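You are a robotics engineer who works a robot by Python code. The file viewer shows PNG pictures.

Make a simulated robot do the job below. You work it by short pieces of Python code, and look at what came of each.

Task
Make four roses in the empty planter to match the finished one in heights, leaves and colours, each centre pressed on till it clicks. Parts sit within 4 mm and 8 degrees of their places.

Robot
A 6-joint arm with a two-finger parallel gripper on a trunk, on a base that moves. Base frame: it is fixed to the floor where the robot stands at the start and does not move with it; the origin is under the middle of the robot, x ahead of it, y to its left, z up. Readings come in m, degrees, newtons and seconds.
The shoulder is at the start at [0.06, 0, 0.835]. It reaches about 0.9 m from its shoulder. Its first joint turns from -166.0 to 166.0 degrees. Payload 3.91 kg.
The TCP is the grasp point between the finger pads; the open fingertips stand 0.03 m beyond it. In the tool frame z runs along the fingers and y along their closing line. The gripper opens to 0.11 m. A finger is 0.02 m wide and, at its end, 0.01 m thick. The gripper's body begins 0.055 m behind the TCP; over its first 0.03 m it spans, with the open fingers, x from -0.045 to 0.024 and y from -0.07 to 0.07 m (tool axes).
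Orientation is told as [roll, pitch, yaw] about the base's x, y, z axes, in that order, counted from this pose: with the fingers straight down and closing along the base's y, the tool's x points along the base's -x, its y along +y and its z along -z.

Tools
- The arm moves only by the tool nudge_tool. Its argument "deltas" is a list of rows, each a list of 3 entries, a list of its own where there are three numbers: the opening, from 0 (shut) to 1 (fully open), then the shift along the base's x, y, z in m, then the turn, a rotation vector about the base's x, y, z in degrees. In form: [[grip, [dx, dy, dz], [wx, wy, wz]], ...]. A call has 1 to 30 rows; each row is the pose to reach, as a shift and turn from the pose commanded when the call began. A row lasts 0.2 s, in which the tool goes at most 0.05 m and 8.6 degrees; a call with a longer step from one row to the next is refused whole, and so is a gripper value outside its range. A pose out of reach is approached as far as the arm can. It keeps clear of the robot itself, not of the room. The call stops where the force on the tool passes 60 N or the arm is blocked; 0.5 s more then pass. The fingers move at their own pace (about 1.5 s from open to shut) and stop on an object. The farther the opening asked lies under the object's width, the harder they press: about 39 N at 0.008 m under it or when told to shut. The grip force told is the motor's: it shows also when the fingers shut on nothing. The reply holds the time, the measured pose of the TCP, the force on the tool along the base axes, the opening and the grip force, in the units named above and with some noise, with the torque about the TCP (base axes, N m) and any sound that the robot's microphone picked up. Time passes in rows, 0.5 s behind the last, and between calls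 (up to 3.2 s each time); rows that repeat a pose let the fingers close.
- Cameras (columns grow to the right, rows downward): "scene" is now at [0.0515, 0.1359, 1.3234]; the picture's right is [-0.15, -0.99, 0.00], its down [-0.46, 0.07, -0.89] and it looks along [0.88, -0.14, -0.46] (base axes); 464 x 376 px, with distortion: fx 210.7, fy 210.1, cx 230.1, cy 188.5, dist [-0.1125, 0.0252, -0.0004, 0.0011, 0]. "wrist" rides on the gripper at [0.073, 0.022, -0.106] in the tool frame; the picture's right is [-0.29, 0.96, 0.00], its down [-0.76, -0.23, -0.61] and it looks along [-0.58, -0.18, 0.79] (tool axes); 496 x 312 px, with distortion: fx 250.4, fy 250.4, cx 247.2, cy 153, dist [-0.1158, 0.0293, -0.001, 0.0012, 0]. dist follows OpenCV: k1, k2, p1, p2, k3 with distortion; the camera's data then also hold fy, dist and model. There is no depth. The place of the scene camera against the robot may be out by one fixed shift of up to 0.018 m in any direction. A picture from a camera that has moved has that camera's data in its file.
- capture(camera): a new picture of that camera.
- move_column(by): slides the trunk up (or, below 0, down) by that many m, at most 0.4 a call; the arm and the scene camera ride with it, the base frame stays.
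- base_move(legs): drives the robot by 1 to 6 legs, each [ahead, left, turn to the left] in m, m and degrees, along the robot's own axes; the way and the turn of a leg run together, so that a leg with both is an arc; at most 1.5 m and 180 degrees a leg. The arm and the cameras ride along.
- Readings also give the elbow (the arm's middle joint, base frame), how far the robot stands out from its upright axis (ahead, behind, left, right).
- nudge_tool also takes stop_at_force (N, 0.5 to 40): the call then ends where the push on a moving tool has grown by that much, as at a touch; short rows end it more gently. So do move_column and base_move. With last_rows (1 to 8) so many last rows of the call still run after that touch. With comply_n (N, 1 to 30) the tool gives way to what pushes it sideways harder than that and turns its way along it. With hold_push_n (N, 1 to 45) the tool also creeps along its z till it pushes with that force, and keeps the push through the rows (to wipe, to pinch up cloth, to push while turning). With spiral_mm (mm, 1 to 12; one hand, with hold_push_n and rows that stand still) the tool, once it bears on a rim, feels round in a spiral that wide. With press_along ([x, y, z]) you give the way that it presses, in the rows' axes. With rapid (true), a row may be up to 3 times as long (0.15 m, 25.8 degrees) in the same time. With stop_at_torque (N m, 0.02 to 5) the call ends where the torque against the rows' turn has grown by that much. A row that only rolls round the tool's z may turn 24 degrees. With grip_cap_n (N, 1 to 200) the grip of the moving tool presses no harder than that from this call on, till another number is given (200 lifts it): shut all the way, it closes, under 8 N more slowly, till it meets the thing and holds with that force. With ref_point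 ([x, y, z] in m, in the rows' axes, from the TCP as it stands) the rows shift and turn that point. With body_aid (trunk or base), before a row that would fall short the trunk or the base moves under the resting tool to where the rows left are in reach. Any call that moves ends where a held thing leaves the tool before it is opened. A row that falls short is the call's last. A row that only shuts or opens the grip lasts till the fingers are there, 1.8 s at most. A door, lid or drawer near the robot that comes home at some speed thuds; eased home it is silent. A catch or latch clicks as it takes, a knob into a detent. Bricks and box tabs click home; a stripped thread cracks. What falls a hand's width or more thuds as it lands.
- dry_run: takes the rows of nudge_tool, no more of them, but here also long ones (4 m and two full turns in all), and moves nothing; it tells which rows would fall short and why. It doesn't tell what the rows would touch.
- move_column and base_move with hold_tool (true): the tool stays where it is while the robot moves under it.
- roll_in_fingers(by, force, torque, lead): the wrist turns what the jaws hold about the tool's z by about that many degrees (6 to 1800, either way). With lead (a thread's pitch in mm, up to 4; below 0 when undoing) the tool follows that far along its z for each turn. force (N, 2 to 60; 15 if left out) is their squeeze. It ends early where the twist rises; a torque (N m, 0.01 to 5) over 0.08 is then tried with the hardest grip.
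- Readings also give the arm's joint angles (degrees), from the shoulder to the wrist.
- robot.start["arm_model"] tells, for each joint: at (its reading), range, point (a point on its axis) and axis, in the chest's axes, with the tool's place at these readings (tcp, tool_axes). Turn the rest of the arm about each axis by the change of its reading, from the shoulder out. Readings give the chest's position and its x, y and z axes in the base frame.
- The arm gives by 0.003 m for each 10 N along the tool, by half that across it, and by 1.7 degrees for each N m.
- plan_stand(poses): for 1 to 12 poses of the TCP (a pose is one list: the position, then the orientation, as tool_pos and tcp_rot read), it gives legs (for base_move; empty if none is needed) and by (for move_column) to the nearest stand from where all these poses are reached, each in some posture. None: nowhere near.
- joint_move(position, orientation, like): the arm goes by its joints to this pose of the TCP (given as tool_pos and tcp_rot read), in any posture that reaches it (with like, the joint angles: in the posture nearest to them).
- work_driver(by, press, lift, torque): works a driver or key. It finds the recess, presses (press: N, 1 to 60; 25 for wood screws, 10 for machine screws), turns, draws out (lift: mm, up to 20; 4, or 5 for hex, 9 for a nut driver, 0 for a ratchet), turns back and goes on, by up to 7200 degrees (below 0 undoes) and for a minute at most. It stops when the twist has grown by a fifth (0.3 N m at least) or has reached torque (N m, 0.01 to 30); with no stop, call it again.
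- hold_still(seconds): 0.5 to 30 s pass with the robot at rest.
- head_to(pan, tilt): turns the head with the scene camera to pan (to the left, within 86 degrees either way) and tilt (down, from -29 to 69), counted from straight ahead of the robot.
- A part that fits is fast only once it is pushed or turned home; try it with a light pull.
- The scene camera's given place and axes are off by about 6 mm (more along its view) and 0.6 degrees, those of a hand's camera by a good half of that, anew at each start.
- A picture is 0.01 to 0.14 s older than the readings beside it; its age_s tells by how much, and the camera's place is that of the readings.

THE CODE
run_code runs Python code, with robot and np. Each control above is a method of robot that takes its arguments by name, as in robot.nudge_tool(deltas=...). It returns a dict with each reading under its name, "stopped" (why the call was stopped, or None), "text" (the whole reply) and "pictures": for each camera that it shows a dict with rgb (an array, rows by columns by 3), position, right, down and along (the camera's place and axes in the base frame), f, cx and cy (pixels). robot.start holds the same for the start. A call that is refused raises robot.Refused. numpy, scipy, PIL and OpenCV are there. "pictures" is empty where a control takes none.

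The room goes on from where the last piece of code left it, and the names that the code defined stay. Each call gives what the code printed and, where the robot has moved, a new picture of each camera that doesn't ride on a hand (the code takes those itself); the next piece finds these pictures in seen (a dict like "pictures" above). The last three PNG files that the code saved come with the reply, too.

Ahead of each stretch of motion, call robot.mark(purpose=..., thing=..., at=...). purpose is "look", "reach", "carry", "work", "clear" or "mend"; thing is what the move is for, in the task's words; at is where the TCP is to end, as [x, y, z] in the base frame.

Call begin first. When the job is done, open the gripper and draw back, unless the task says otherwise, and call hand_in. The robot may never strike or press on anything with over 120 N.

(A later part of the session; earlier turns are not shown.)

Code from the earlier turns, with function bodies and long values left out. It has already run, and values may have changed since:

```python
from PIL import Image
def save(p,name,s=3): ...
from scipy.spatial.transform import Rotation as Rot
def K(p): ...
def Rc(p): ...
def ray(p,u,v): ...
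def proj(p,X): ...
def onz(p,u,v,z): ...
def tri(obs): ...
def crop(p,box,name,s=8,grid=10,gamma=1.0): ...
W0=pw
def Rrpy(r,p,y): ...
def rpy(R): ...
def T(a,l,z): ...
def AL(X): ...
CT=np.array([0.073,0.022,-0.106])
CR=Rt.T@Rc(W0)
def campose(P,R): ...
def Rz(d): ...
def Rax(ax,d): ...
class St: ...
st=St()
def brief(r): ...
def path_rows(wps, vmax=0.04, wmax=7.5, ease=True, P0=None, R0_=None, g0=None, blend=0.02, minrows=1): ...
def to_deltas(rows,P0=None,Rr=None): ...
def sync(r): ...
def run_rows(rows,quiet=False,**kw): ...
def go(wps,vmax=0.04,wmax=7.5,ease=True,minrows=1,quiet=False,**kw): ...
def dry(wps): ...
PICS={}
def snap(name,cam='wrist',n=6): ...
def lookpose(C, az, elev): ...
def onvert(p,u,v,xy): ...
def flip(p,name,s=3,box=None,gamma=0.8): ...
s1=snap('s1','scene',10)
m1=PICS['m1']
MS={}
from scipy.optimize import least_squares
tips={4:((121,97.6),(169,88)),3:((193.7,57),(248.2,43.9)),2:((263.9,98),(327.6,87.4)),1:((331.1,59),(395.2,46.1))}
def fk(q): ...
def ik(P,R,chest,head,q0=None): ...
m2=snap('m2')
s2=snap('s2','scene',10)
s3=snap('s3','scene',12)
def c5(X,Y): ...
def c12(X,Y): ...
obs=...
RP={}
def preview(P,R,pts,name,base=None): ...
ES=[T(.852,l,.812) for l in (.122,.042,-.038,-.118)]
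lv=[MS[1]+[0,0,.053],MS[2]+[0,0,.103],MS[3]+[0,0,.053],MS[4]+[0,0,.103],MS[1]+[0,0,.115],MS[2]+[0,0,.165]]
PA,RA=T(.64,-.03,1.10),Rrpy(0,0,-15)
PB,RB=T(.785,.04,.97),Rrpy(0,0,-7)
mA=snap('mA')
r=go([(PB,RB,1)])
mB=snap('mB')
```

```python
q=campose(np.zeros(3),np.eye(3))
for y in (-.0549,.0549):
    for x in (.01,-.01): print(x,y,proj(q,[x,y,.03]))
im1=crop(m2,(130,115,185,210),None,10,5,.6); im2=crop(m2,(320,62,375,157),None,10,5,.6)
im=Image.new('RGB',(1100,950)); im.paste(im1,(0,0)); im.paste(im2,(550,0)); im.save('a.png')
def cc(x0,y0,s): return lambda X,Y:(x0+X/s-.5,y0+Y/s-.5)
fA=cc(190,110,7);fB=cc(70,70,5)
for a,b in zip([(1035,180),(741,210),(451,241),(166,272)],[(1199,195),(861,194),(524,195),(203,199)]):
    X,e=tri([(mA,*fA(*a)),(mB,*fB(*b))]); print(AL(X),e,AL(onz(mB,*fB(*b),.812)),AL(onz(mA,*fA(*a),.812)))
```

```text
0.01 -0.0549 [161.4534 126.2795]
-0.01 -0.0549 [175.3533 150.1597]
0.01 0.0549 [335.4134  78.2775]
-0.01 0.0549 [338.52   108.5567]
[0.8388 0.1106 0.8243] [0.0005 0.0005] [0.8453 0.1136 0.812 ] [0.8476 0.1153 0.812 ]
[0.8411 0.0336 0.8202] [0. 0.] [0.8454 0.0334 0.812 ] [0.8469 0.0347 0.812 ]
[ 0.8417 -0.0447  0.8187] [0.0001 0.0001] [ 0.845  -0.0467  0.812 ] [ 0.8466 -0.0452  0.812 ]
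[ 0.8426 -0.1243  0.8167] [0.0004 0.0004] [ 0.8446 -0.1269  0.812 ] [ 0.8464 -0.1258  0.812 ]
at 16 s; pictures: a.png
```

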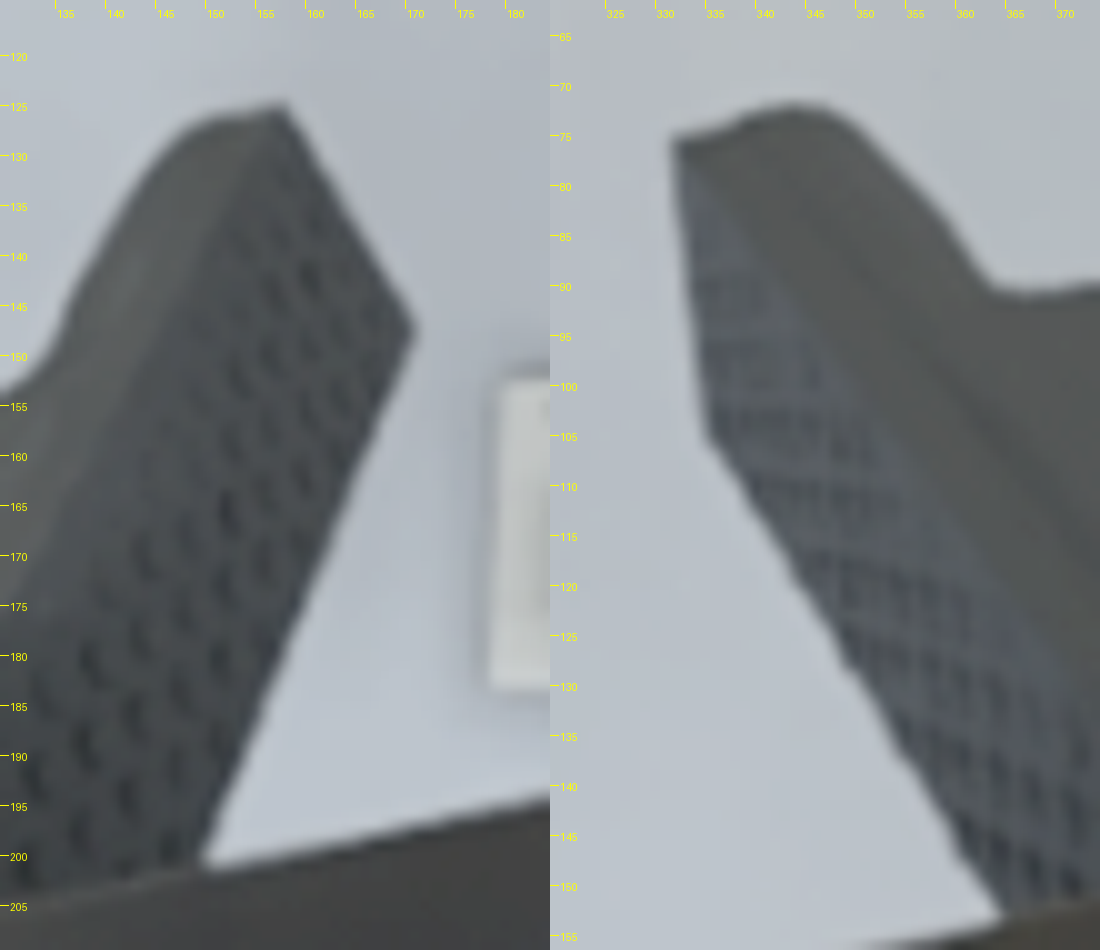

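```python
stems=[T(.6325,.297,.79),T(.6325,.297,.956),T(.687,.295,.79),T(.687,.295,.956),T(.741,.293,.79),T(.741,.293,.906),T(.795,.291,.79),T(.795,.291,.906)]
PC,RC=T(.745,.215,.975),Rrpy(0,0,55)
preview(PC,RC,stems+[RP['cR'],RP['cM'],RP['orange'],RP['i_or'],RP['i_yel'],RP['lf3']],'a.png')
print(dry([(PC,RC,1)]))
```

```text
every row is in reach
at 16 s; pictures: scene, a.png
```

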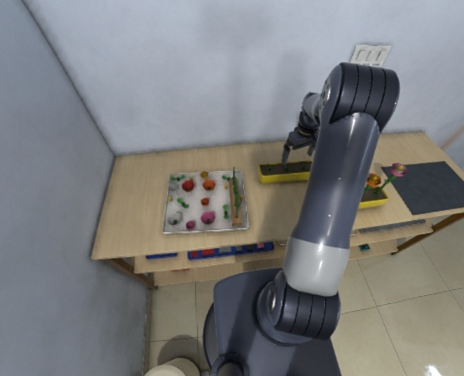

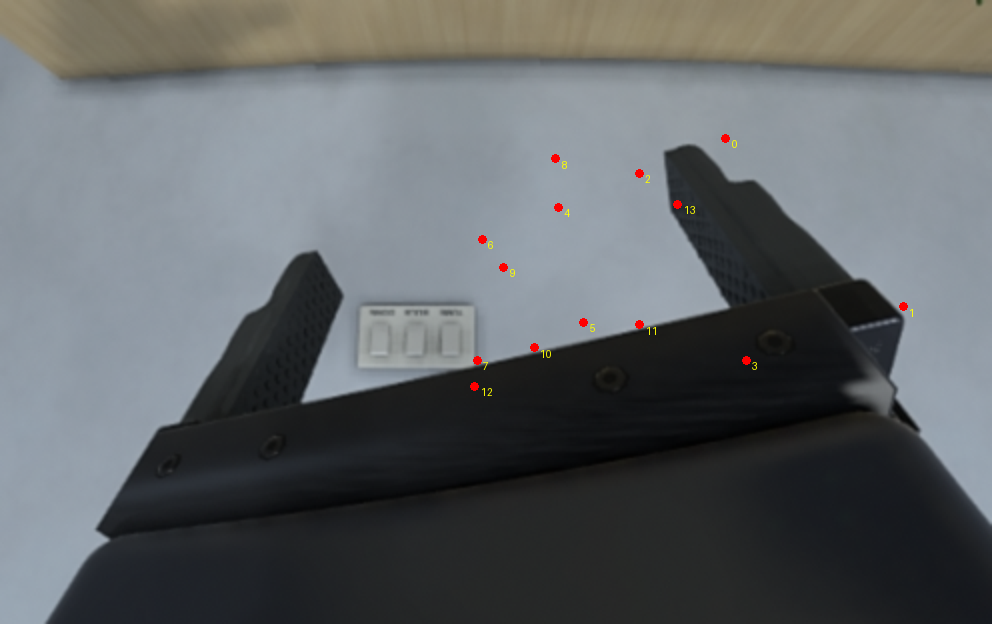

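```python
LOG=[]
def snap(name,cam='wrist',n=6):
    ps_=[robot.capture(camera=cam)['pictures'][cam] for i in range(n)]
    p=dict(ps_[-1]); p['rgb']=np.clip(np.mean([q['rgb'].astype(float) for q in ps_[1:]],0)+.5,0,255).astype(np.uint8)
    p['cmd']=(st.P.copy(),st.R.copy()); p['read']=(st.last['tool_pos'],st.last['tcp_rot'],st.last['width']); p['cam']=cam
    PICS[name]=p; return p
PC,RC=T(.745,.19,.97),Rrpy(0,-20,58)
robot.mark(purpose='reach',thing='short stem',at=list(T(.795,.291,.885)))
r=go([(PC,RC,1)])
mC=snap('mC'); print(mC['position']-campose(PC,RC)['position'])
s4=snap('s4','scene')
crop(mC,(0,0,496,312),'a.png',3,20,.8); crop(mC,(180,0,400,180),'b.png',6,10,.8); crop(s4,(200,70,340,240),'c.png',6,10,.7)
```

```text
{'t': 18.3, 'tool_pos': [0.757, -0.1286, 0.9719], 'tcp_rot': [0.1, -20.3, 58.2], 'ft_force': [0.2, 0.1, 0.6], 'moment': [0.0, 0.01, -0.01], 'width': 0.1098, 'gripper_force': 0.0, 'joint angles': [12.4, 40.2, 0.0, 87.0, 24.2, 57.0, -108.9], 'stopped': None}
   ["joints allow a turn about the tool's z of: [280.0, -60.0]"]
   err mm [-0.8713  0.8452  1.9   ]
[-0.0002 -0.0005  0.0028]
at 18 s; pictures: scene, a.png, b.png, c.png
```

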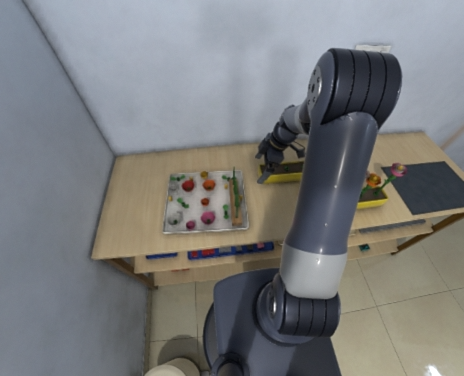

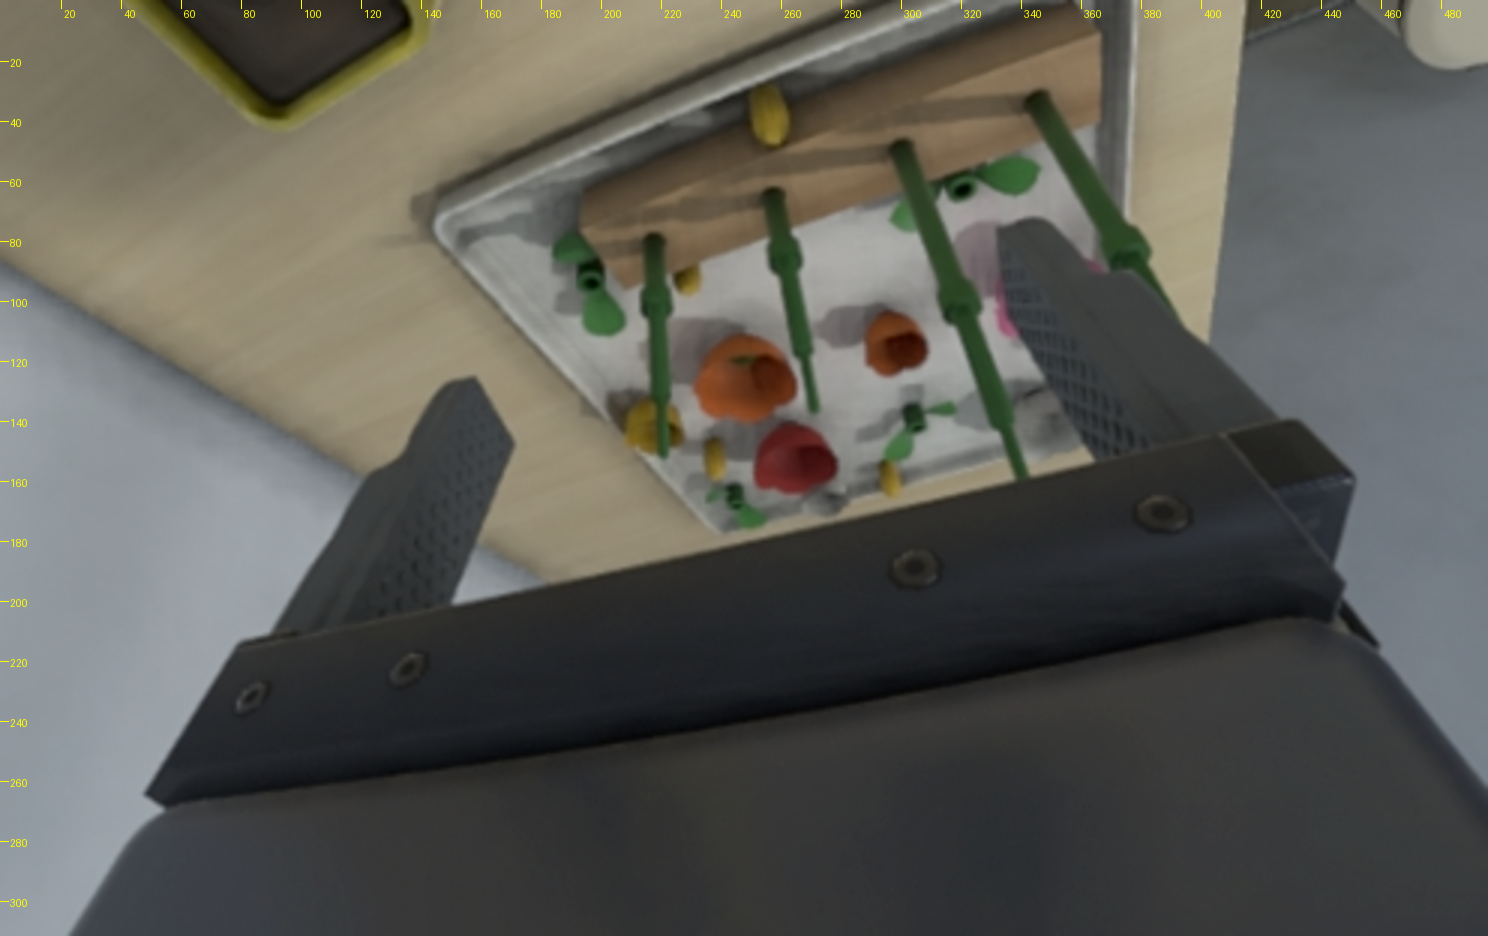

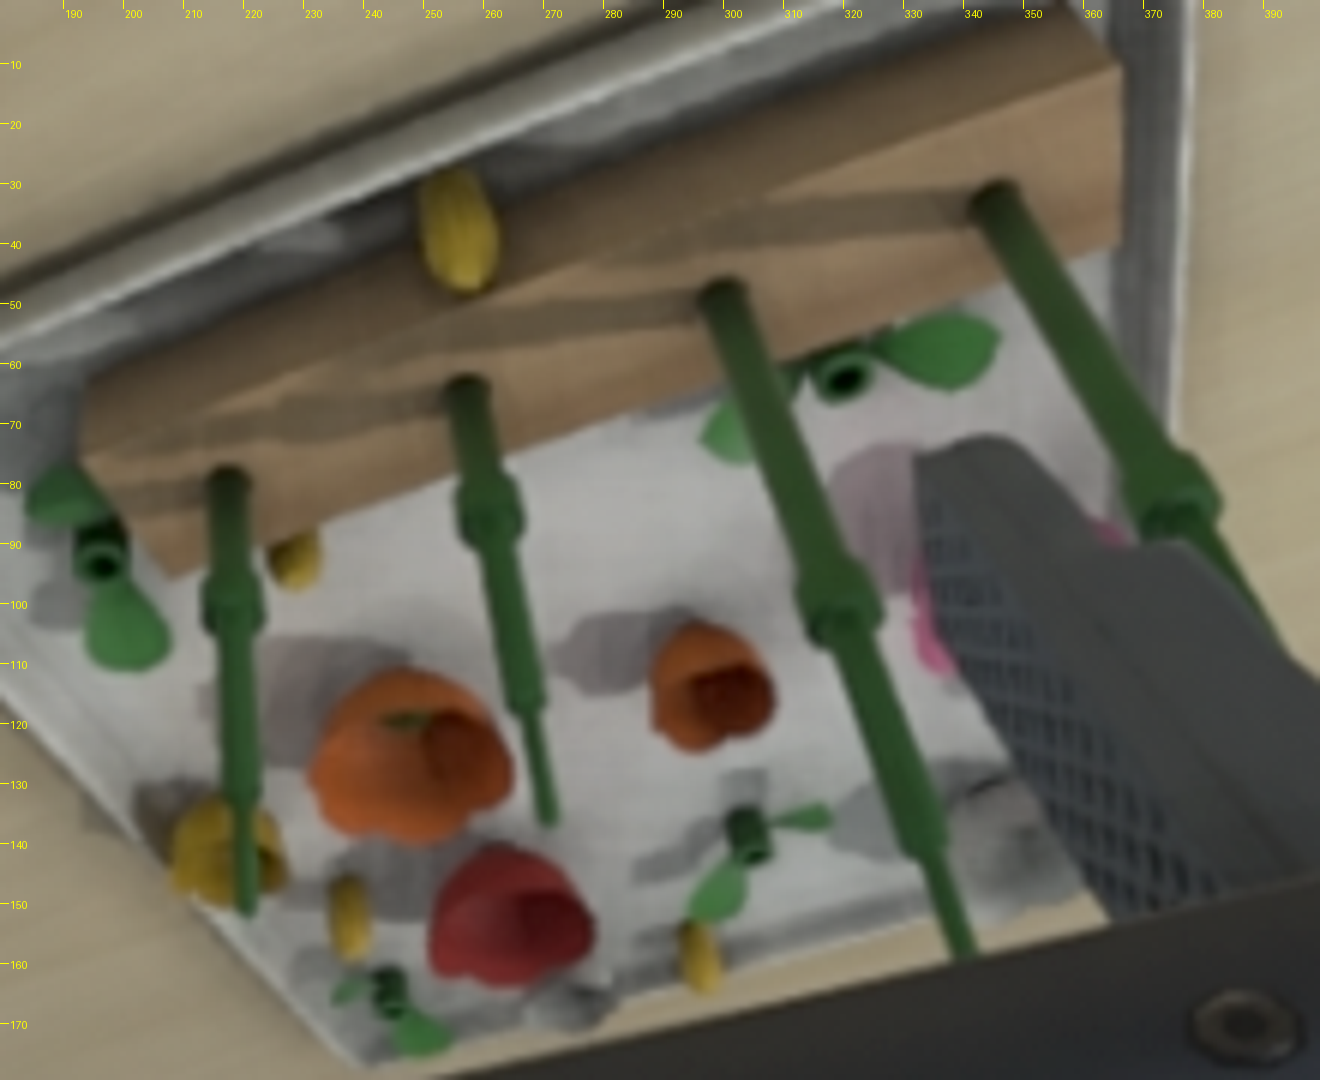

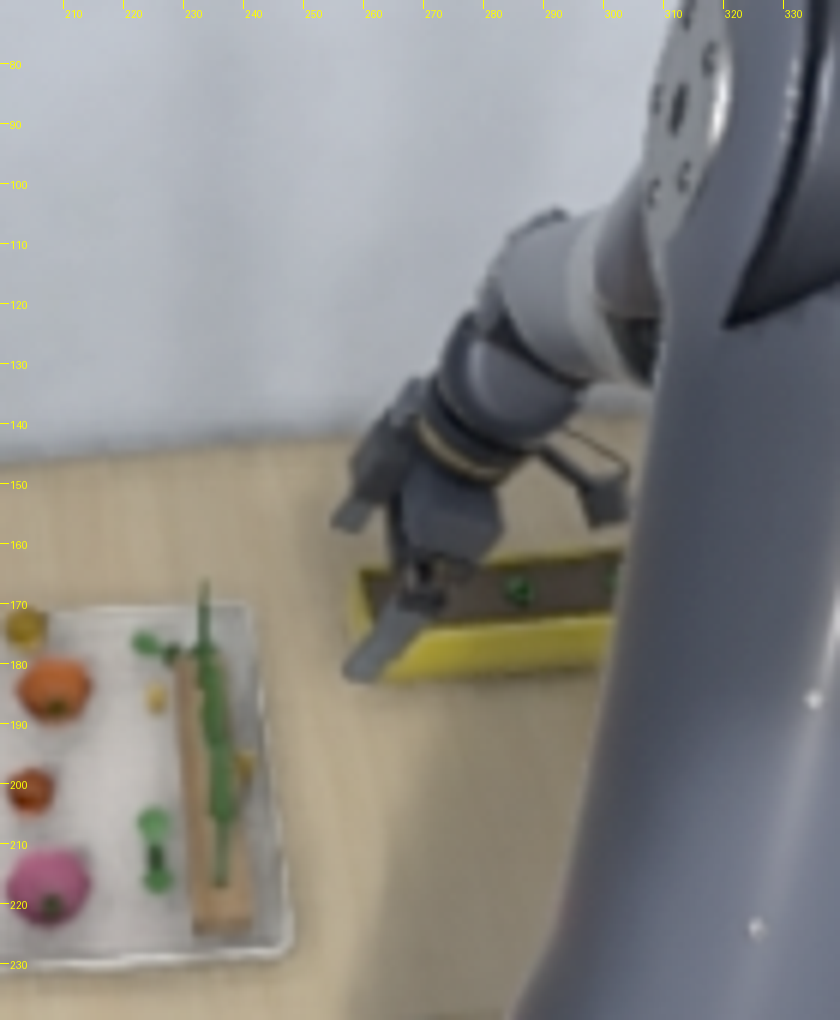

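```python
PICS['W0']=W0; W0['cam']='wrist'
for k in ['m1','m2','m3','mA','mB']: PICS[k]['cam']='wrist'
for k in ['s1','s2','s3']: PICS[k]['cam']='scene'
def toolpose(p):
    R=Rc(p)@CR.T; return np.array(p['position'])-R@CT,R
for k,tp in dict(W0=[0.3919,-0.0711,1.0664],m2=[0.4129,-0.4132,1.26],m3=[0.5016,-0.4363,1.2596],mA=[0.5743,-0.2868,1.101],mB=[0.7327,-0.2823,0.9714],mC=[0.757,-0.1286,0.9719]).items():
    P,R=toolpose(PICS[k]); print(k,R.T@(np.array(tp)-P)*1000,rpy(R))
im1=crop(mA,(100,45,180,80),None,14,5,.7); im2=crop(m1,(395,72,435,100),None,14,5,.7);im3=crop(m1,(315,72,345,100),None,14,5,.7)
im=Image.new('RGB',(1120,900)); im.paste(im1,(0,0)); im.paste(im2,(0,500)); im.paste(im3,(600,500)); im.save('a.png')
crop(s2,(250,255,405,330),'b.png',10,10,.7)
crop(s3,(255,155,385,215),'c.png',12,10,.7)
```

```text
W0 [-0.5  1.1 -1.4] [0. 0. 0.]
m2 [ 1.0608  0.7977 -1.6677] [-14.3718 -39.4341  -1.9151]
m3 [ 0.9248  1.2903 -0.2365] [-14.331  -39.4363 -26.0849]
mA [-0.1297  1.1965 -0.4936] [ -0.0434  -0.227  -14.9064]
mB [ 0.2826  1.0209 -0.0044] [ 0.3759 -0.103  -6.9858]
mC [0.1626 0.5655 1.3114] [  0.1932 -20.2693  58.2131]
at 18 s; pictures: a.png, b.png, c.png
```

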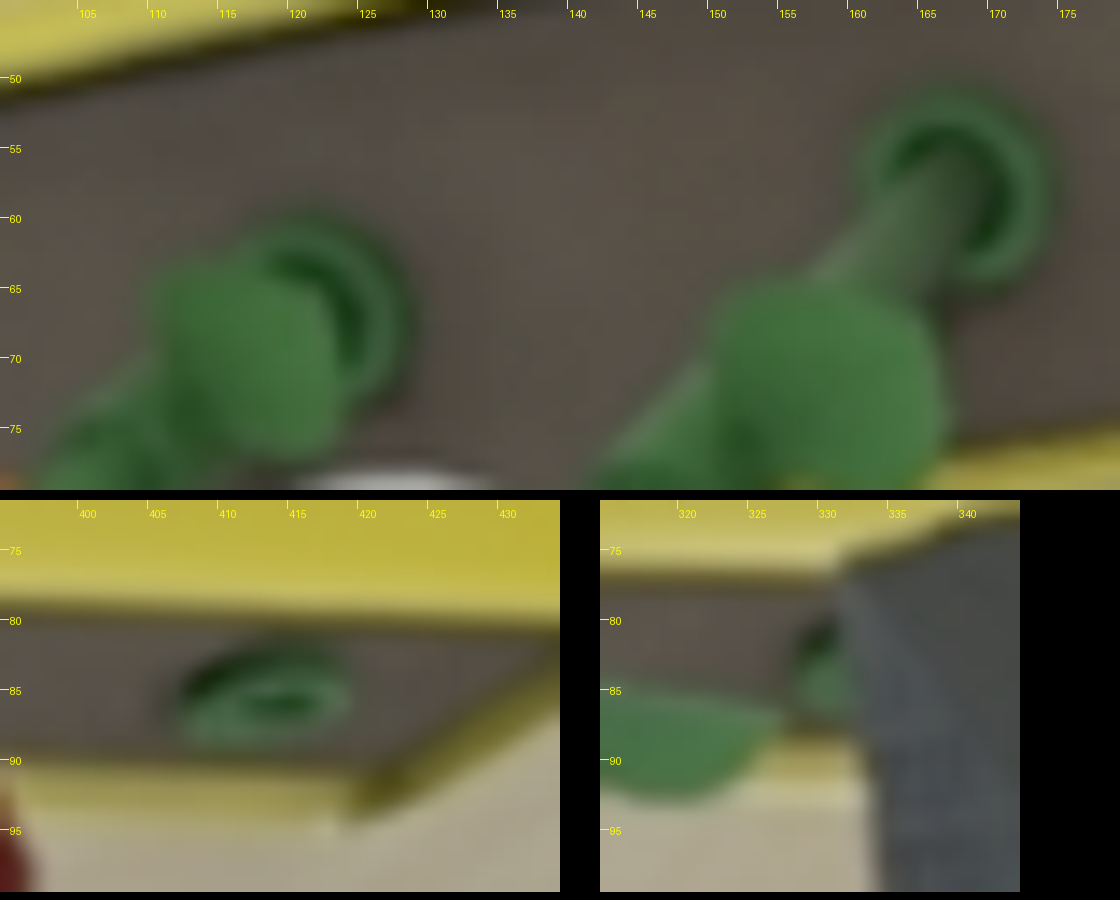

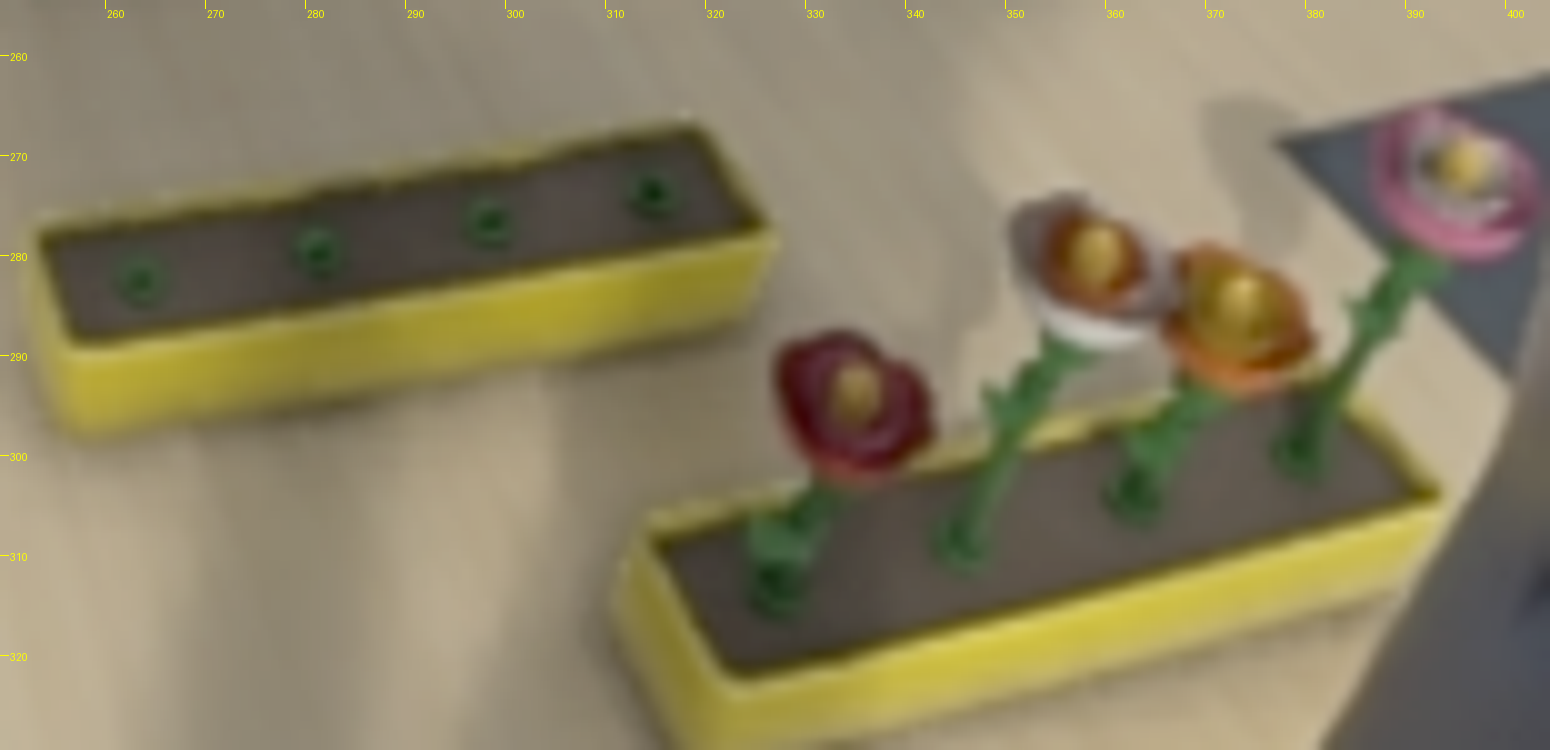

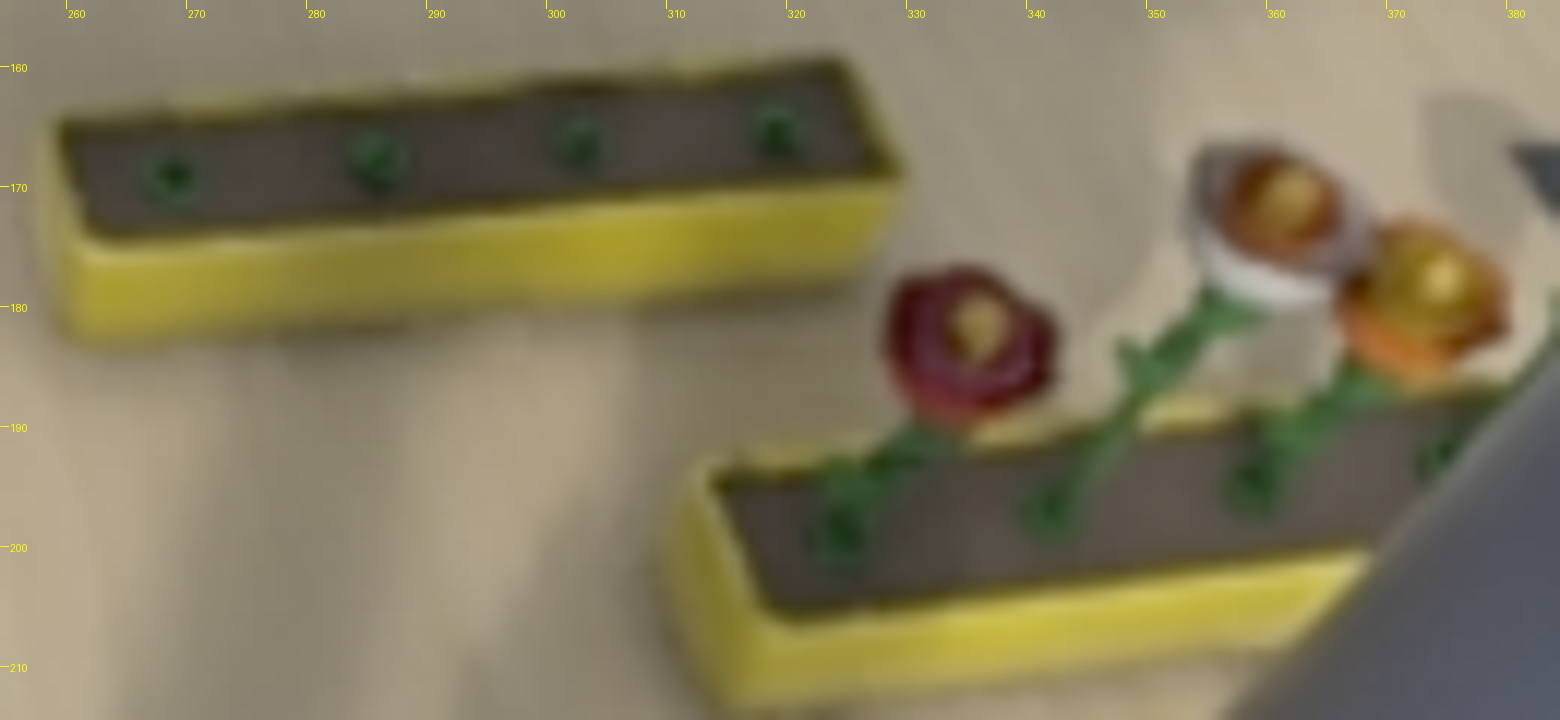

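```python
CT=np.array([0.0727,0.0211,-0.1056])
OBS=[] # (pic,point,u,v,sigma)
def add(pic,d,sig=.4,f=None):
    for k,uv in d.items():
        if f: uv=f(*uv)
        OBS.append((pic,k,uv[0],uv[1],sig))
add('m1',dict(M4=(155.2,15.5),M3=(221.2,12.8),M2=(289.5,12.2),M1=(356.4,14.2),E1=(413.4,86.4)),.5)
add('W0',dict(M4=(31,163.5),M3=(67.4,166.5),M2=(104.9,170.6)),.5)
add('mA',dict(M2=(167.6,58.2),M3=(121.6,67.4)),.5)
add('mA',dict(E1=(1034,181),E2=(741,211),E3=(451,242),E4=(166,273)),.3,fA)
add('mB',dict(E1=(1199,195),E2=(861,194),E3=(524,195),E4=(203,199)),.3,fB)
add('s1',dict(M1=(333.6,235.8),M2=(356.3,238.6),M3=(379,241.3),M4=(402,243.8),E1=(283,204),E2=(300.6,206),E3=(319,208.3)),.5)
add('s2',dict(E1=(142,279),E2=(319,251),E3=(490,220),E4=(654,192),M1=(775,580),M2=(960,540),M3=(1136,490),M4=(1298,450)),.4,cc(250,255,10))
add('s3',dict(E1=(174,174),E2=(378,160),E3=(580,143),E4=(776,131),M1=(842,528),M2=(1051,505),M3=(1255,482)),.4,cc(255,155,12))
fC=cc(180,0,6)
add('mC',dict(t3=(246,908),t2=(548,820),b0=(994,200),b1=(722,296),b2=(467,392),b3=(229,483),k_lf3=(845,378),k_lfFR=(102,565),k_lf2=(754,853),k_lfFL=(392,1006)),.5,fC)
add('s1',dict(t3=(1036,150),t2=(998,220),b0=(906,662),b1=(950,572),b2=(994,484),b3=(1031,410)),.6,c12)
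add('s3',dict(t3=(570,187),b0=(584,433)),.6,c5)
FING=[((.01,-.0549,.03),(158.0,124.6)),((-.01,-.0549,.03),(171.4,147.4)),((.01,.0549,.03),(331.3,75.2)),((-.01,.0549,.03),(335.0,105.3))]
CAL=dict(w=np.zeros(6),s=np.zeros(9),o=np.zeros(3))
PRE={'W0','m1','m2','s1'}
def corr(p,cal=None,pre=False):
    cal=cal or CAL; R=Rc(p); q=dict(p); pos=np.array(p['position'],float)
    x=cal['s'] if p['f']<230 else cal['w']
    pos=pos+R@x[3:6]; R=R@Rot.from_rotvec(x[:3]).as_matrix()
    if p['f']<230: pos=pos+Rz(0 if pre else -24.2)@x[6:9]
    if pre:
        Q=Rot.from_rotvec([0,0,cal['o'][2]]).as_matrix(); pos=Q@pos+np.r_[cal['o'][:2],0]; R=Q@R
    q.update(position=pos,right=R[:,0],down=R[:,1],along=R[:,2]); return q
def C(name): return corr(PICS[name],pre=name in PRE)
PT={}
def BA(extra=None,verbose=True):
    names=sorted({o[1] for o in OBS if len({q[0] for q in OBS if q[1]==o[1]})>1})
    obs=[o for o in OBS if o[1] in names]
    X0=[tri([(C(o[0]),o[2],o[3]) for o in obs if o[1]==n])[0] for n in names]
    pics=sorted({o[0] for o in obs})
    def unpack(x): return dict(w=x[:6],s=x[6:15],o=x[15:18]),dict(zip(names,x[18:].reshape(-1,3)))
    def f(x):
        cal,P=unpack(x); res=[]
        for k in pics:
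            q=corr(PICS[k],cal,k in PRE); oo=[o for o in obs if o[0]==k]
            uv=np.atleast_2d(proj(q,[P[o[1]] for o in oo])); res+=list(((uv-np.array([o[2:4] for o in oo]))/np.array([[o[4]] for o in oo])).ravel())
        q=corr(campose(np.zeros(3),np.eye(3)),cal)
        res+=list(((proj(q,[a for a,b in FING])-np.array([b for a,b in FING]))/.6).ravel())
        res+=list(cal['w'][:3]/np.radians(.35))+list(cal['w'][3:]/.003)+list(cal['s'][:3]/np.radians(.5))+list(cal['s'][3:6]/.005)+list(cal['s'][6:]/.008)+list(cal['o']/[.002,.002,.003])
        for g in 'ME':
            for i in (1,2,3): res+=[(np.linalg.norm(P[f'{g}{i}']-P[f'{g}{i+1}'])-.08)/.0005]
        zs=[P[f'{g}{i}'][2] for g in 'ME' for i in (1,2,3,4)]; res+=list((np.array(zs)-np.mean(zs))/.0003)
        if extra: res+=list(extra(cal,P))
        return np.array(res)
    s=least_squares(f,np.r_[CAL['w'],CAL['s'],CAL['o'],np.ravel(X0)],x_scale=.001,loss='soft_l1',f_scale=2)
    cal,P=unpack(s.x); CAL.update(cal); PT.update(P)
    sd=np.sqrt(np.diag(np.linalg.inv(s.jac.T@s.jac)))
    print('rms',np.sqrt(np.mean(s.fun**2)),'w',np.degrees(cal['w'][:3]),cal['w'][3:]*1000,'sd',np.degrees(sd[:3]),sd[3:6]*1000)
    print('s',np.degrees(cal['s'][:3]),cal['s'][3:]*1000,'o',cal['o']*[1000,1000,57.3])
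    if verbose:
        for n in names: print(n,AL(P[n]),[(o[0],(proj(C(o[0]),P[n])-o[2:4]).round(1).tolist()) for o in obs if o[1]==n])
        print(proj(corr(campose(np.zeros(3),np.eye(3))),[a for a,b in FING])-np.array([b for a,b in FING]))
BA()
```

```text
rms 0.5295310032727023 w [ 0.3588 -0.3461 -0.1413] [ 4.1924  2.4793 -0.5511] sd [0.099  0.0705 0.0891] [0.3044 0.366  0.4949]
s [ 0.455  -0.0326  0.6566] [ 2.5132  1.275  -2.3914  4.8273 -6.6287 -6.184 ] o [-1.2568 -0.5408 -0.0351]
E1 [0.8447 0.1153 0.8146] [('m1', [0.6, 0.2]), ('mA', [0.0, -0.2]), ('mB', [-0.0, 0.2]), ('s1', [0.2, 0.3]), ('s2', [-0.1, 0.1]), ('s3', [-0.1, 0.4])]
E2 [0.8446 0.0357 0.8147] [('mA', [0.0, -0.0]), ('mB', [-0.0, 0.0]), ('s1', [0.5, 0.4]), ('s2', [-0.2, 0.0]), ('s3', [0.0, -0.0])]
E3 [ 0.8444 -0.0441  0.8147] [('mA', [-0.2, -0.0]), ('mB', [0.0, 0.0]), ('s1', [0.4, 0.3]), ('s2', [-0.2, 0.2]), ('s3', [-0.0, -0.1])]
E4 [ 0.8441 -0.1241  0.8147] [('mA', [-0.2, -0.2]), ('mB', [0.1, 0.0]), ('s2', [-0.2, 0.0]), ('s3', [-0.0, -0.5])]
M1 [ 0.6621 -0.0785  0.8147] [('m1', [-0.1, 0.0]), ('s1', [0.5, -0.2]), ('s2', [-0.1, 0.1]), ('s3', [-0.1, 0.2])]
M2 [ 0.6621 -0.1585  0.8146] [('m1', [0.1, -0.2]), ('W0', [0.2, 0.6]), ('mA', [-0.4, -0.1]), ('s1', [0.2, -0.1]), ('s2', [-0.1, -0.2]), ('s3', [0.2, 0.1])]
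M3 [ 0.6633 -0.2387  0.8146] [('m1', [0.2, -0.2]), ('W0', [-0.0, 0.8]), ('mA', [-0.2, -0.3]), ('s1', [0.2, -0.2]), ('s2', [-0.4, 0.2]), ('s3', [0.1, -0.2])]
M4 [ 0.6643 -0.3187  0.8147] [('m1', [-0.0, -0.3]), ('W0', [0.0, 0.0]), ('s1', [-0.0, -0.1]), ('s2', [-0.1, -0.3])]
b0 [0.6408 0.2902 0.7916] [('mC', [0.0, 0.1]), ('s1', [0.5, 0.3]), ('s3', [-0.1, 0.1])]
b1 [0.6954 0.2888 0.7898] [('mC', [0.0, 0.1]), ('s1', [0.2, 0.2])]
b2 [0.75   0.2851 0.7917] [('mC', [0.0, 0.0]), ('s1', [0.1, 0.1])]
b3 [0.8049 0.2829 0.7911] [('mC', [-0.0, -0.0]), ('s1', [-0.1, -0.1])]
t2 [0.7505 0.2865 0.9027] [('mC', [0.0, -0.0]), ('s1', [-0.1, -0.2])]
t3 [0.8046 0.2821 0.9031] [('mC', [0.1, -0.1]), ('s1', [0.3, -0.0]), ('s3', [-0.4, -0.6])]
[[ 0.0322 -1.0506]
 [ 0.6591  0.2394]
 [-0.1425  0.0092]
 [-0.2669  0.5314]]
at 18 s; pictures: none, as the robot has not moved
```

```python
crop(mC,(205,55,285,160),'a.png',12,5,.8)
crop(mA,(20,35,245,125),'b.png',7,10,.7)
c1=C('m1')
for n,(a,b) in tips.items():
    M=PT[f'M{n}']
    def f(x):
        d=np.array([np.cos(x[0]),np.sin(x[0]),0])*x[1]; c=np.array([*M[:2],x[2]])
        return np.r_[proj(c1,c+d)-a,proj(c1,c-d)-b]
    s=least_squares(f,[-1.4,.04,.86]); print(n,np.degrees(s.x[0]),s.x[1:],s.fun)
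d=PT['M1']-PT['M4']; print('model row',np.degrees(np.arctan2(d[1],d[0])));d=PT['E1']-PT['E4']; print('empty row',np.degrees(np.arctan2(d[1],d[0])))
for n,a,b in [(3,(193.7,57),(37.9,185.8)),(2,(263.9,98),(62.9,211.6))]:
    X,e=tri([(c1,*a),(C('W0'),*b)]); d=X-PT[f'M{n}']; print(n,'tip',d,e,np.degrees(np.arctan2(d[1],d[0])),np.hypot(*d[:2]))
for nm,(u,v) in dict(collar_bot=(293,68),sleeve_bot=(293.3,76),sleeve_top=(293.8,89),calyx_bot=(295.2,116.5),cupbot=(295.3,119),rim=(297,148.5),inner=(297,153),top=(296.3,161)).items():
    X,e=onvert(c1,u,v,PT['M2']); print(nm,X[2].round(4),(X[2]-.8147).round(4),round(e,4))
```

```text
4 -96.22498095221364 [0.0327 0.9166] [ 1.8051 -0.1895  1.6031  0.528 ]
3 -93.34790461418096 [0.034  0.8665] [ 0.0765 -0.0104  0.0694  0.015 ]
2 -89.56544950980216 [0.0345 0.9183] [-0.5064  0.1703 -0.467  -0.1123]
1 -88.40979784020007 [0.0346 0.8674] [-0.2367  0.0848 -0.2251 -0.0182]
model row 66.5286937558142
empty row 65.8533424287104
3 tip [-0.0075 -0.0296  0.0547] [0.0014 0.0014] -104.19495452324468 0.030483926760610406
2 tip [-0.0066 -0.0308  0.1051] [0.0017 0.0017] -102.06494282800925 0.03149691972743077
collar_bot 0.8889 0.0742 0.0004
sleeve_bot 0.8986 0.0839 0.0003
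sleeve_top 0.9138 0.0991 0.0002
calyx_bot 0.9447 0.13 0.0003
cupbot 0.9474 0.1327 0.0003
rim 0.9786 0.1639 0.0009
inner 0.9832 0.1685 0.0007
top 0.9913 0.1766 0.0003
at 18 s; pictures: a.png, b.png
```

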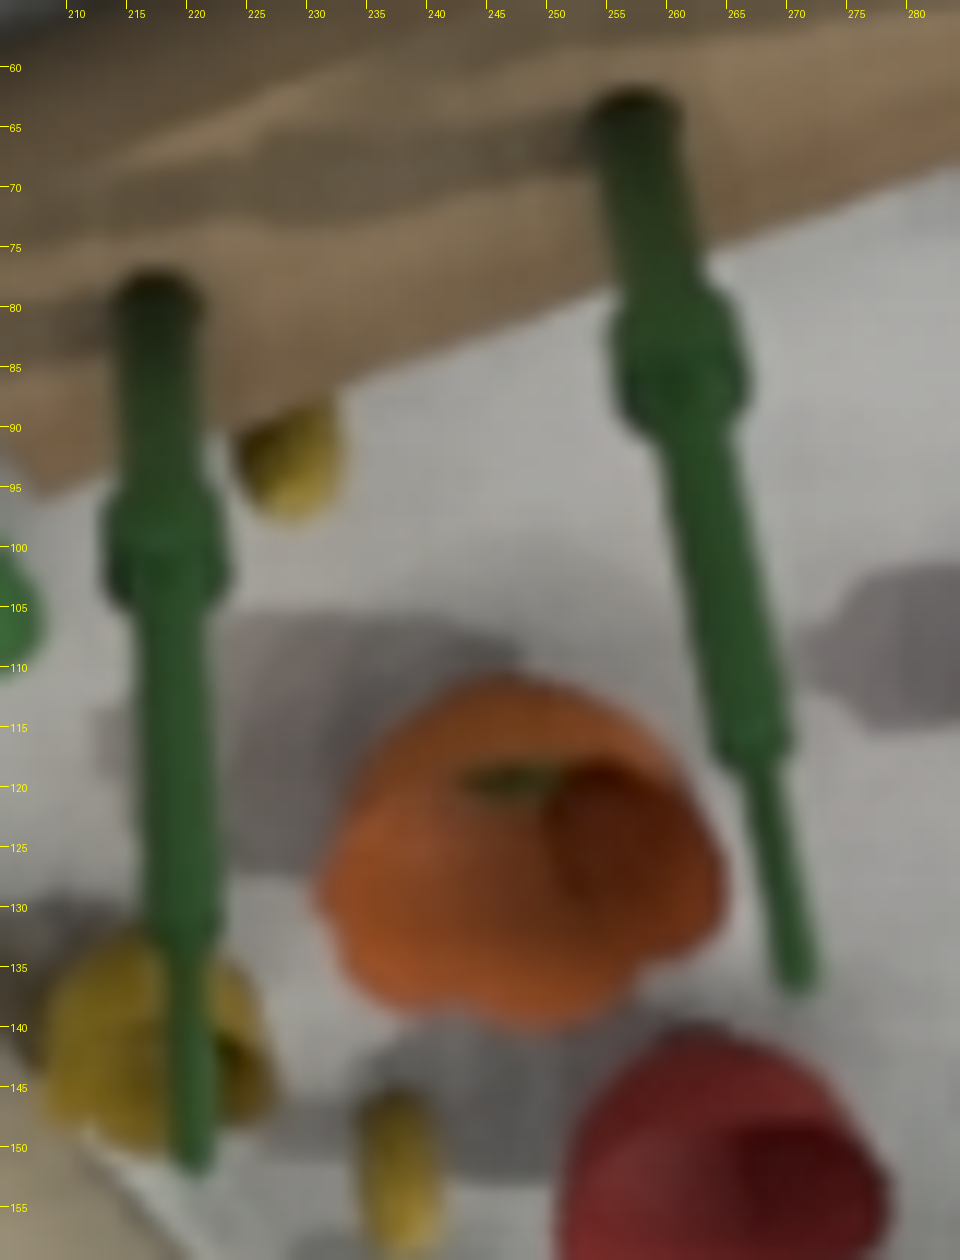

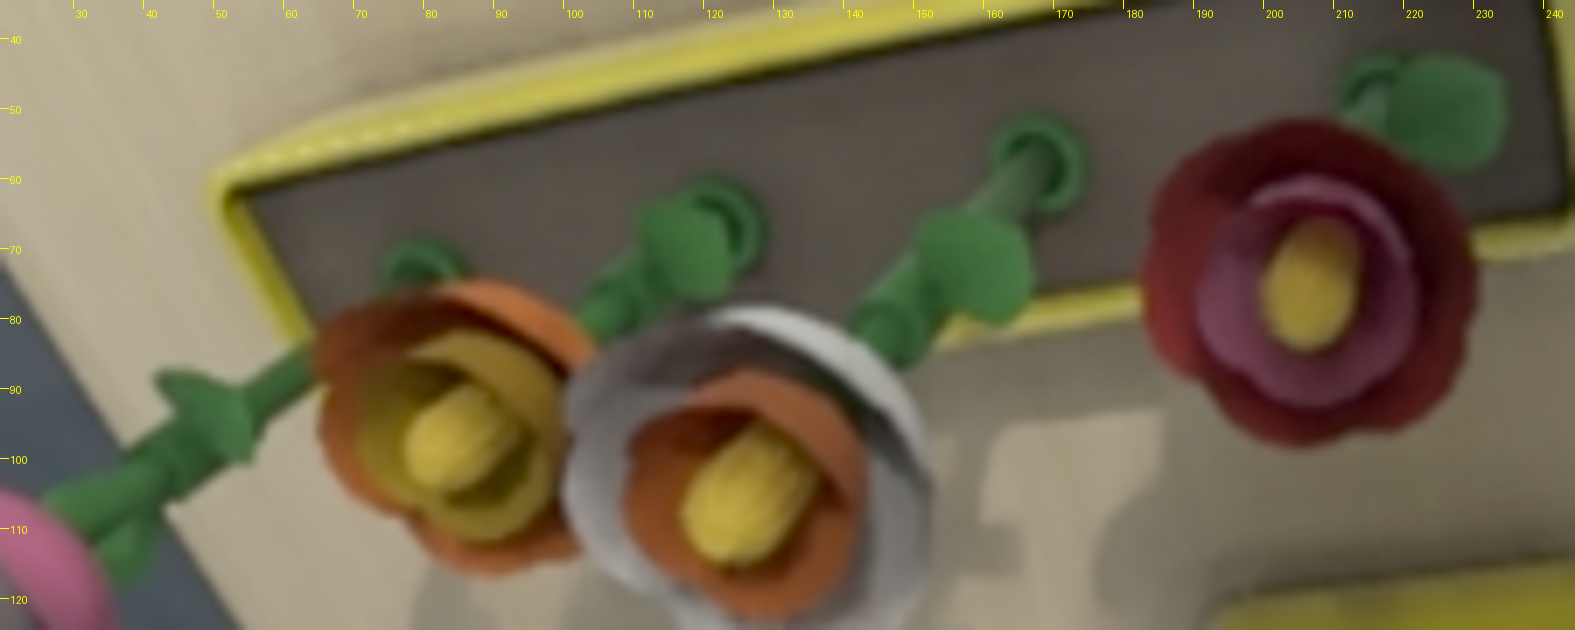

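```python
cC=C('mC'); xy=(PT['t2']+PT['b2'])/2
for nm,(u,v) in dict(hole=(257.3,65),collar_bot=(260.5,81.5),collar_top=(261.5,86.5),shoulder=(267.3,116.3),tip=(270.8,136)).items():
    X,e=onvert(cC,u,v,xy); print(nm,X[2].round(4),round(e,4))
for nm,(u0,u1,v) in dict(foot=(254.6,262,71),collar=(255.6,267,85),shank=(262,268.4,104),pin=(267.3,271.3,128)).items():
    a=onvert(cC,u0,v,xy)[0];b=onvert(cC,u1,v,xy)[0]; print(nm,np.linalg.norm(a-b))
def real(p=None):
    p=p or robot.capture(camera='wrist')['pictures']['wrist']; return toolpose(p)
def G(w): return w/0.11
S3=(PT['t3']+PT['b3'])/2
Rg=Rrpy(0,0,50)
r=go([(T(.795,.235,.965),Rrpy(0,-8,53),.5),(np.r_[S3[:2],.945],Rg,G(.026))],vmax=.025)
p=snap('g3a'); P,R=real(p); print('real-cmd',(P-st.P)*1000,rpy(R))
crop(p,(160,20,340,200),'a.png',7,10,.7)
print(proj(C('g3a'),[PT['t3'],PT['b3']]))
```

```text
hole 0.7911 0.0
collar_bot 0.8223 0.0
collar_top 0.831 0.0001
shoulder 0.8771 0.0001
tip 0.9031 0.0001
foot 0.009288798839964075
collar 0.01349835434866537
shank 0.00705779174698334
pin 0.004067511206426734
{'t': 19.9, 'tool_pos': [0.8515, -0.07, 0.9464], 'tcp_rot': [0.3, -0.1, 50.1], 'ft_force': [0.2, -0.8, 0.3], 'moment': [-0.02, 0.0, -0.01], 'width': 0.0258, 'gripper_force': 0.1, 'joint angles': [-6.8, 49.2, 0.0, 72.8, 0.3, 58.1, -67.6], 'stopped': None}
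   ["joints allow a turn about the tool's z of: [240.0, -100.0]"]
   err mm [ 1.4345 -0.758   1.4   ]
real-cmd [-0.0396 -0.5985 -0.8431] [ 0.4101 -0.1614 50.1071]
[[244.2838 106.178 ]
 [245.5986  58.0181]]
at 20 s; pictures: scene, a.png
```

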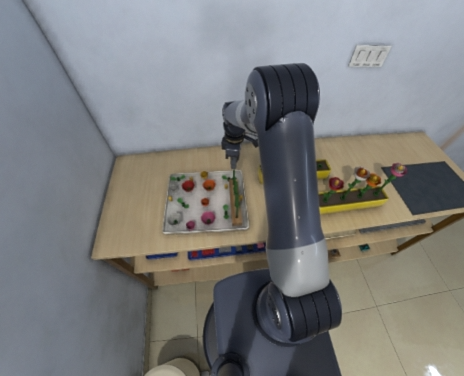

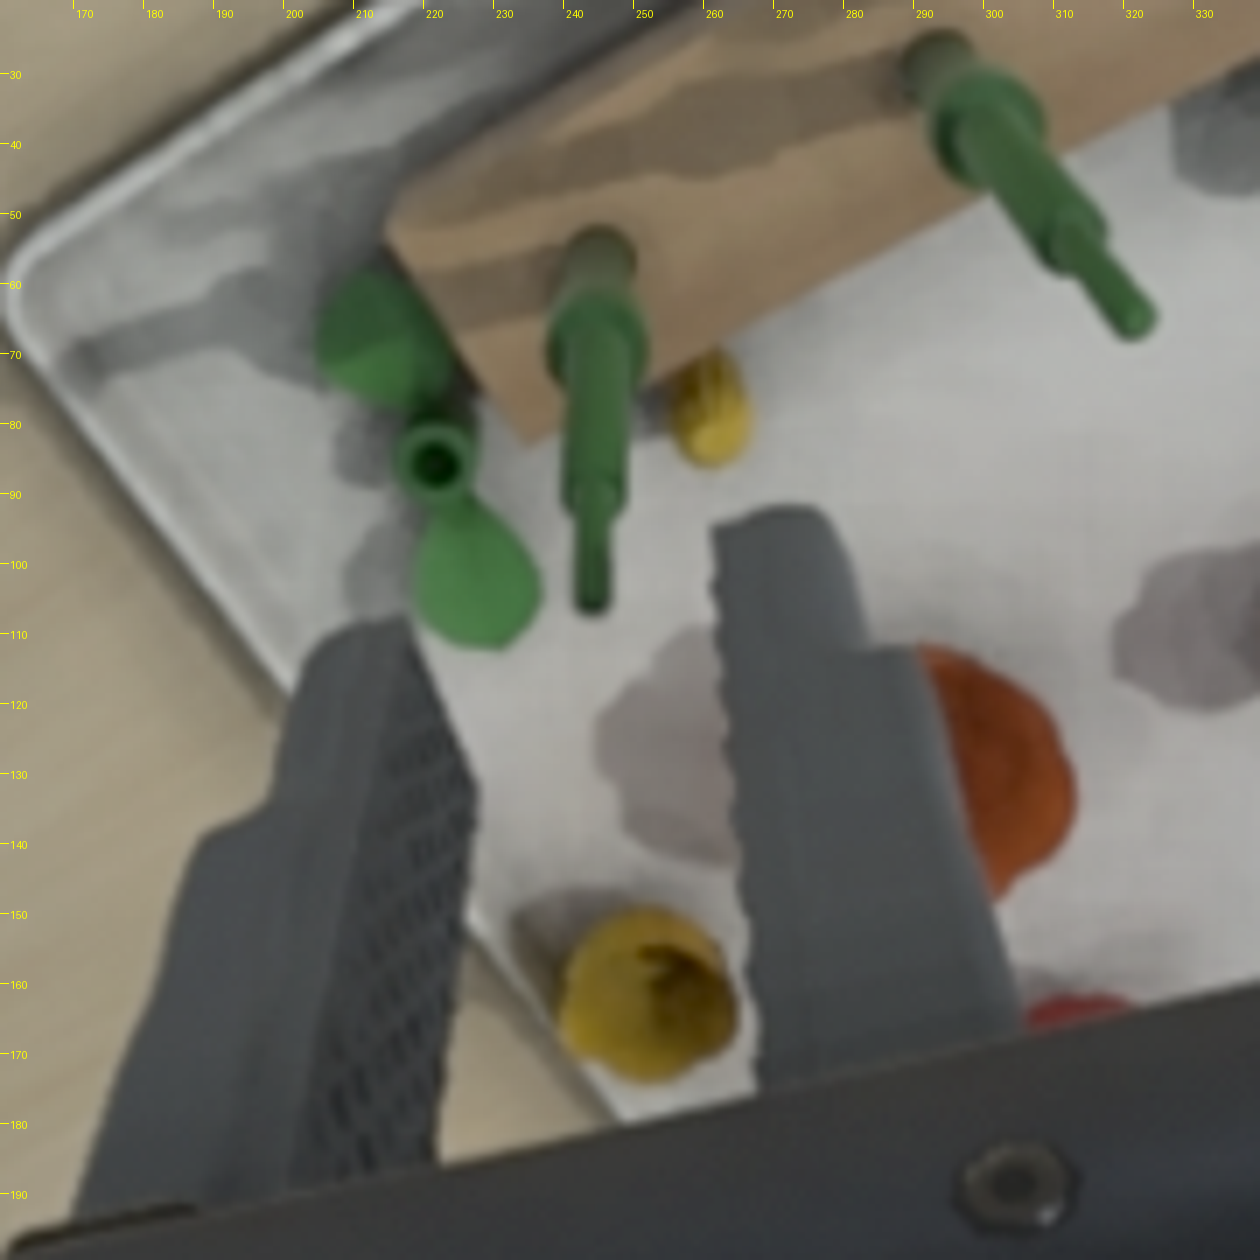

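```python
f7=cc(160,20,7)
add('g3a',dict(t3=(592,598),b3=(600,259),t2=(1134,317),b2=(938,66),k_lfFR=(436,463)),.4,f7)
FING+=[((.01,-.0129,.03),(217.6,107.2)),((-.01,-.0129,.03),(228,132.6)),((.01,.0129,.03),(260.8,94.2))]
BA(verbose=False)
for n in ['t3','b3','t2','b2','k_lfFR','E1','E3']: print(n,PT[n],AL(PT[n]))
print(proj(corr(campose(np.zeros(3),np.eye(3))),[a for a,b in FING])-np.array([b for a,b in FING]))
def cmdfor(Pd,Rd,p=None):
    # command that brings the real tool to Pd,Rd, given the present real-vs-command error
    P,R=real(p); return np.array(Pd)-(P-st.P), (st.R@R.T)@Rd
xy=0.75*PT['t3']+0.25*PT['b3']
Pd=np.r_[xy[:2],.887]
Pc,Rcm=cmdfor(Pd,Rg)
print(Pc-st.P)
r=go([(Pc,Rcm,G(.02))],vmax=.02)
p=snap('g3b'); P,R=real(p); print('real-des',(P-Pd)*1000,rpy(R))
crop(p,(190,40,300,200),'a.png',7,10,.7)
```

```text
rms 0.6229126403027857 w [ 0.3768 -0.376  -0.1265] [ 4.3845  2.4487 -0.5469] sd [0.098  0.0677 0.0879] [0.276  0.3362 0.4754]
s [ 0.4212 -0.047   0.7134] [ 2.8441 -0.2242 -2.0598  4.5381 -7.1538 -7.009 ] o [-0.9738 -0.4904 -0.051 ]
t3 [ 0.8486 -0.0703  0.9039] [0.8039 0.2809 0.9039]
b3 [ 0.8486 -0.0704  0.7934] [0.8038 0.2809 0.7934]
t2 [ 0.8009 -0.0463  0.9043] [0.7504 0.2835 0.9043]
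b2 [ 0.8006 -0.0459  0.793 ] [0.75   0.2837 0.793 ]
k_lfFR [ 0.8933 -0.0733  0.782 ] [0.8459 0.2964 0.782 ]
E1 [ 0.8184 -0.2382  0.8147] [0.8445 0.1153 0.8147]
E3 [ 0.7532 -0.3836  0.8148] [ 0.8441 -0.0441  0.8148]
[[-0.1233 -0.8959]
 [ 0.5212  0.3818]
 [-0.3585  0.1035]
 [-0.4471  0.626 ]
 [ 0.8487 -1.1526]
 [ 1.3611  0.1227]
 [-1.2887  0.321 ]]
[-0.0014 -0.0005 -0.0572]
{'t': 21.4, 'tool_pos': [0.8494, -0.0691, 0.8892], 'tcp_rot': [-0.2, 0.0, 50.2], 'ft_force': [0.7, 0.0, 0.2], 'moment': [0.04, 0.01, -0.02], 'width': 0.0207, 'gripper_force': 0.1, 'joint angles': [-7.0, 54.5, 0.0, 74.6, 0.0, 50.5, -67.4], 'stopped': None}
   ["joints allow a turn about the tool's z of: [240.0, -100.0]"]
   err mm [0.7509 0.6351 1.3569]
real-des [-1.6644  1.9407  1.6013] [-0.2464 -0.1648 50.1247]
at 21 s; pictures: scene, a.png
```

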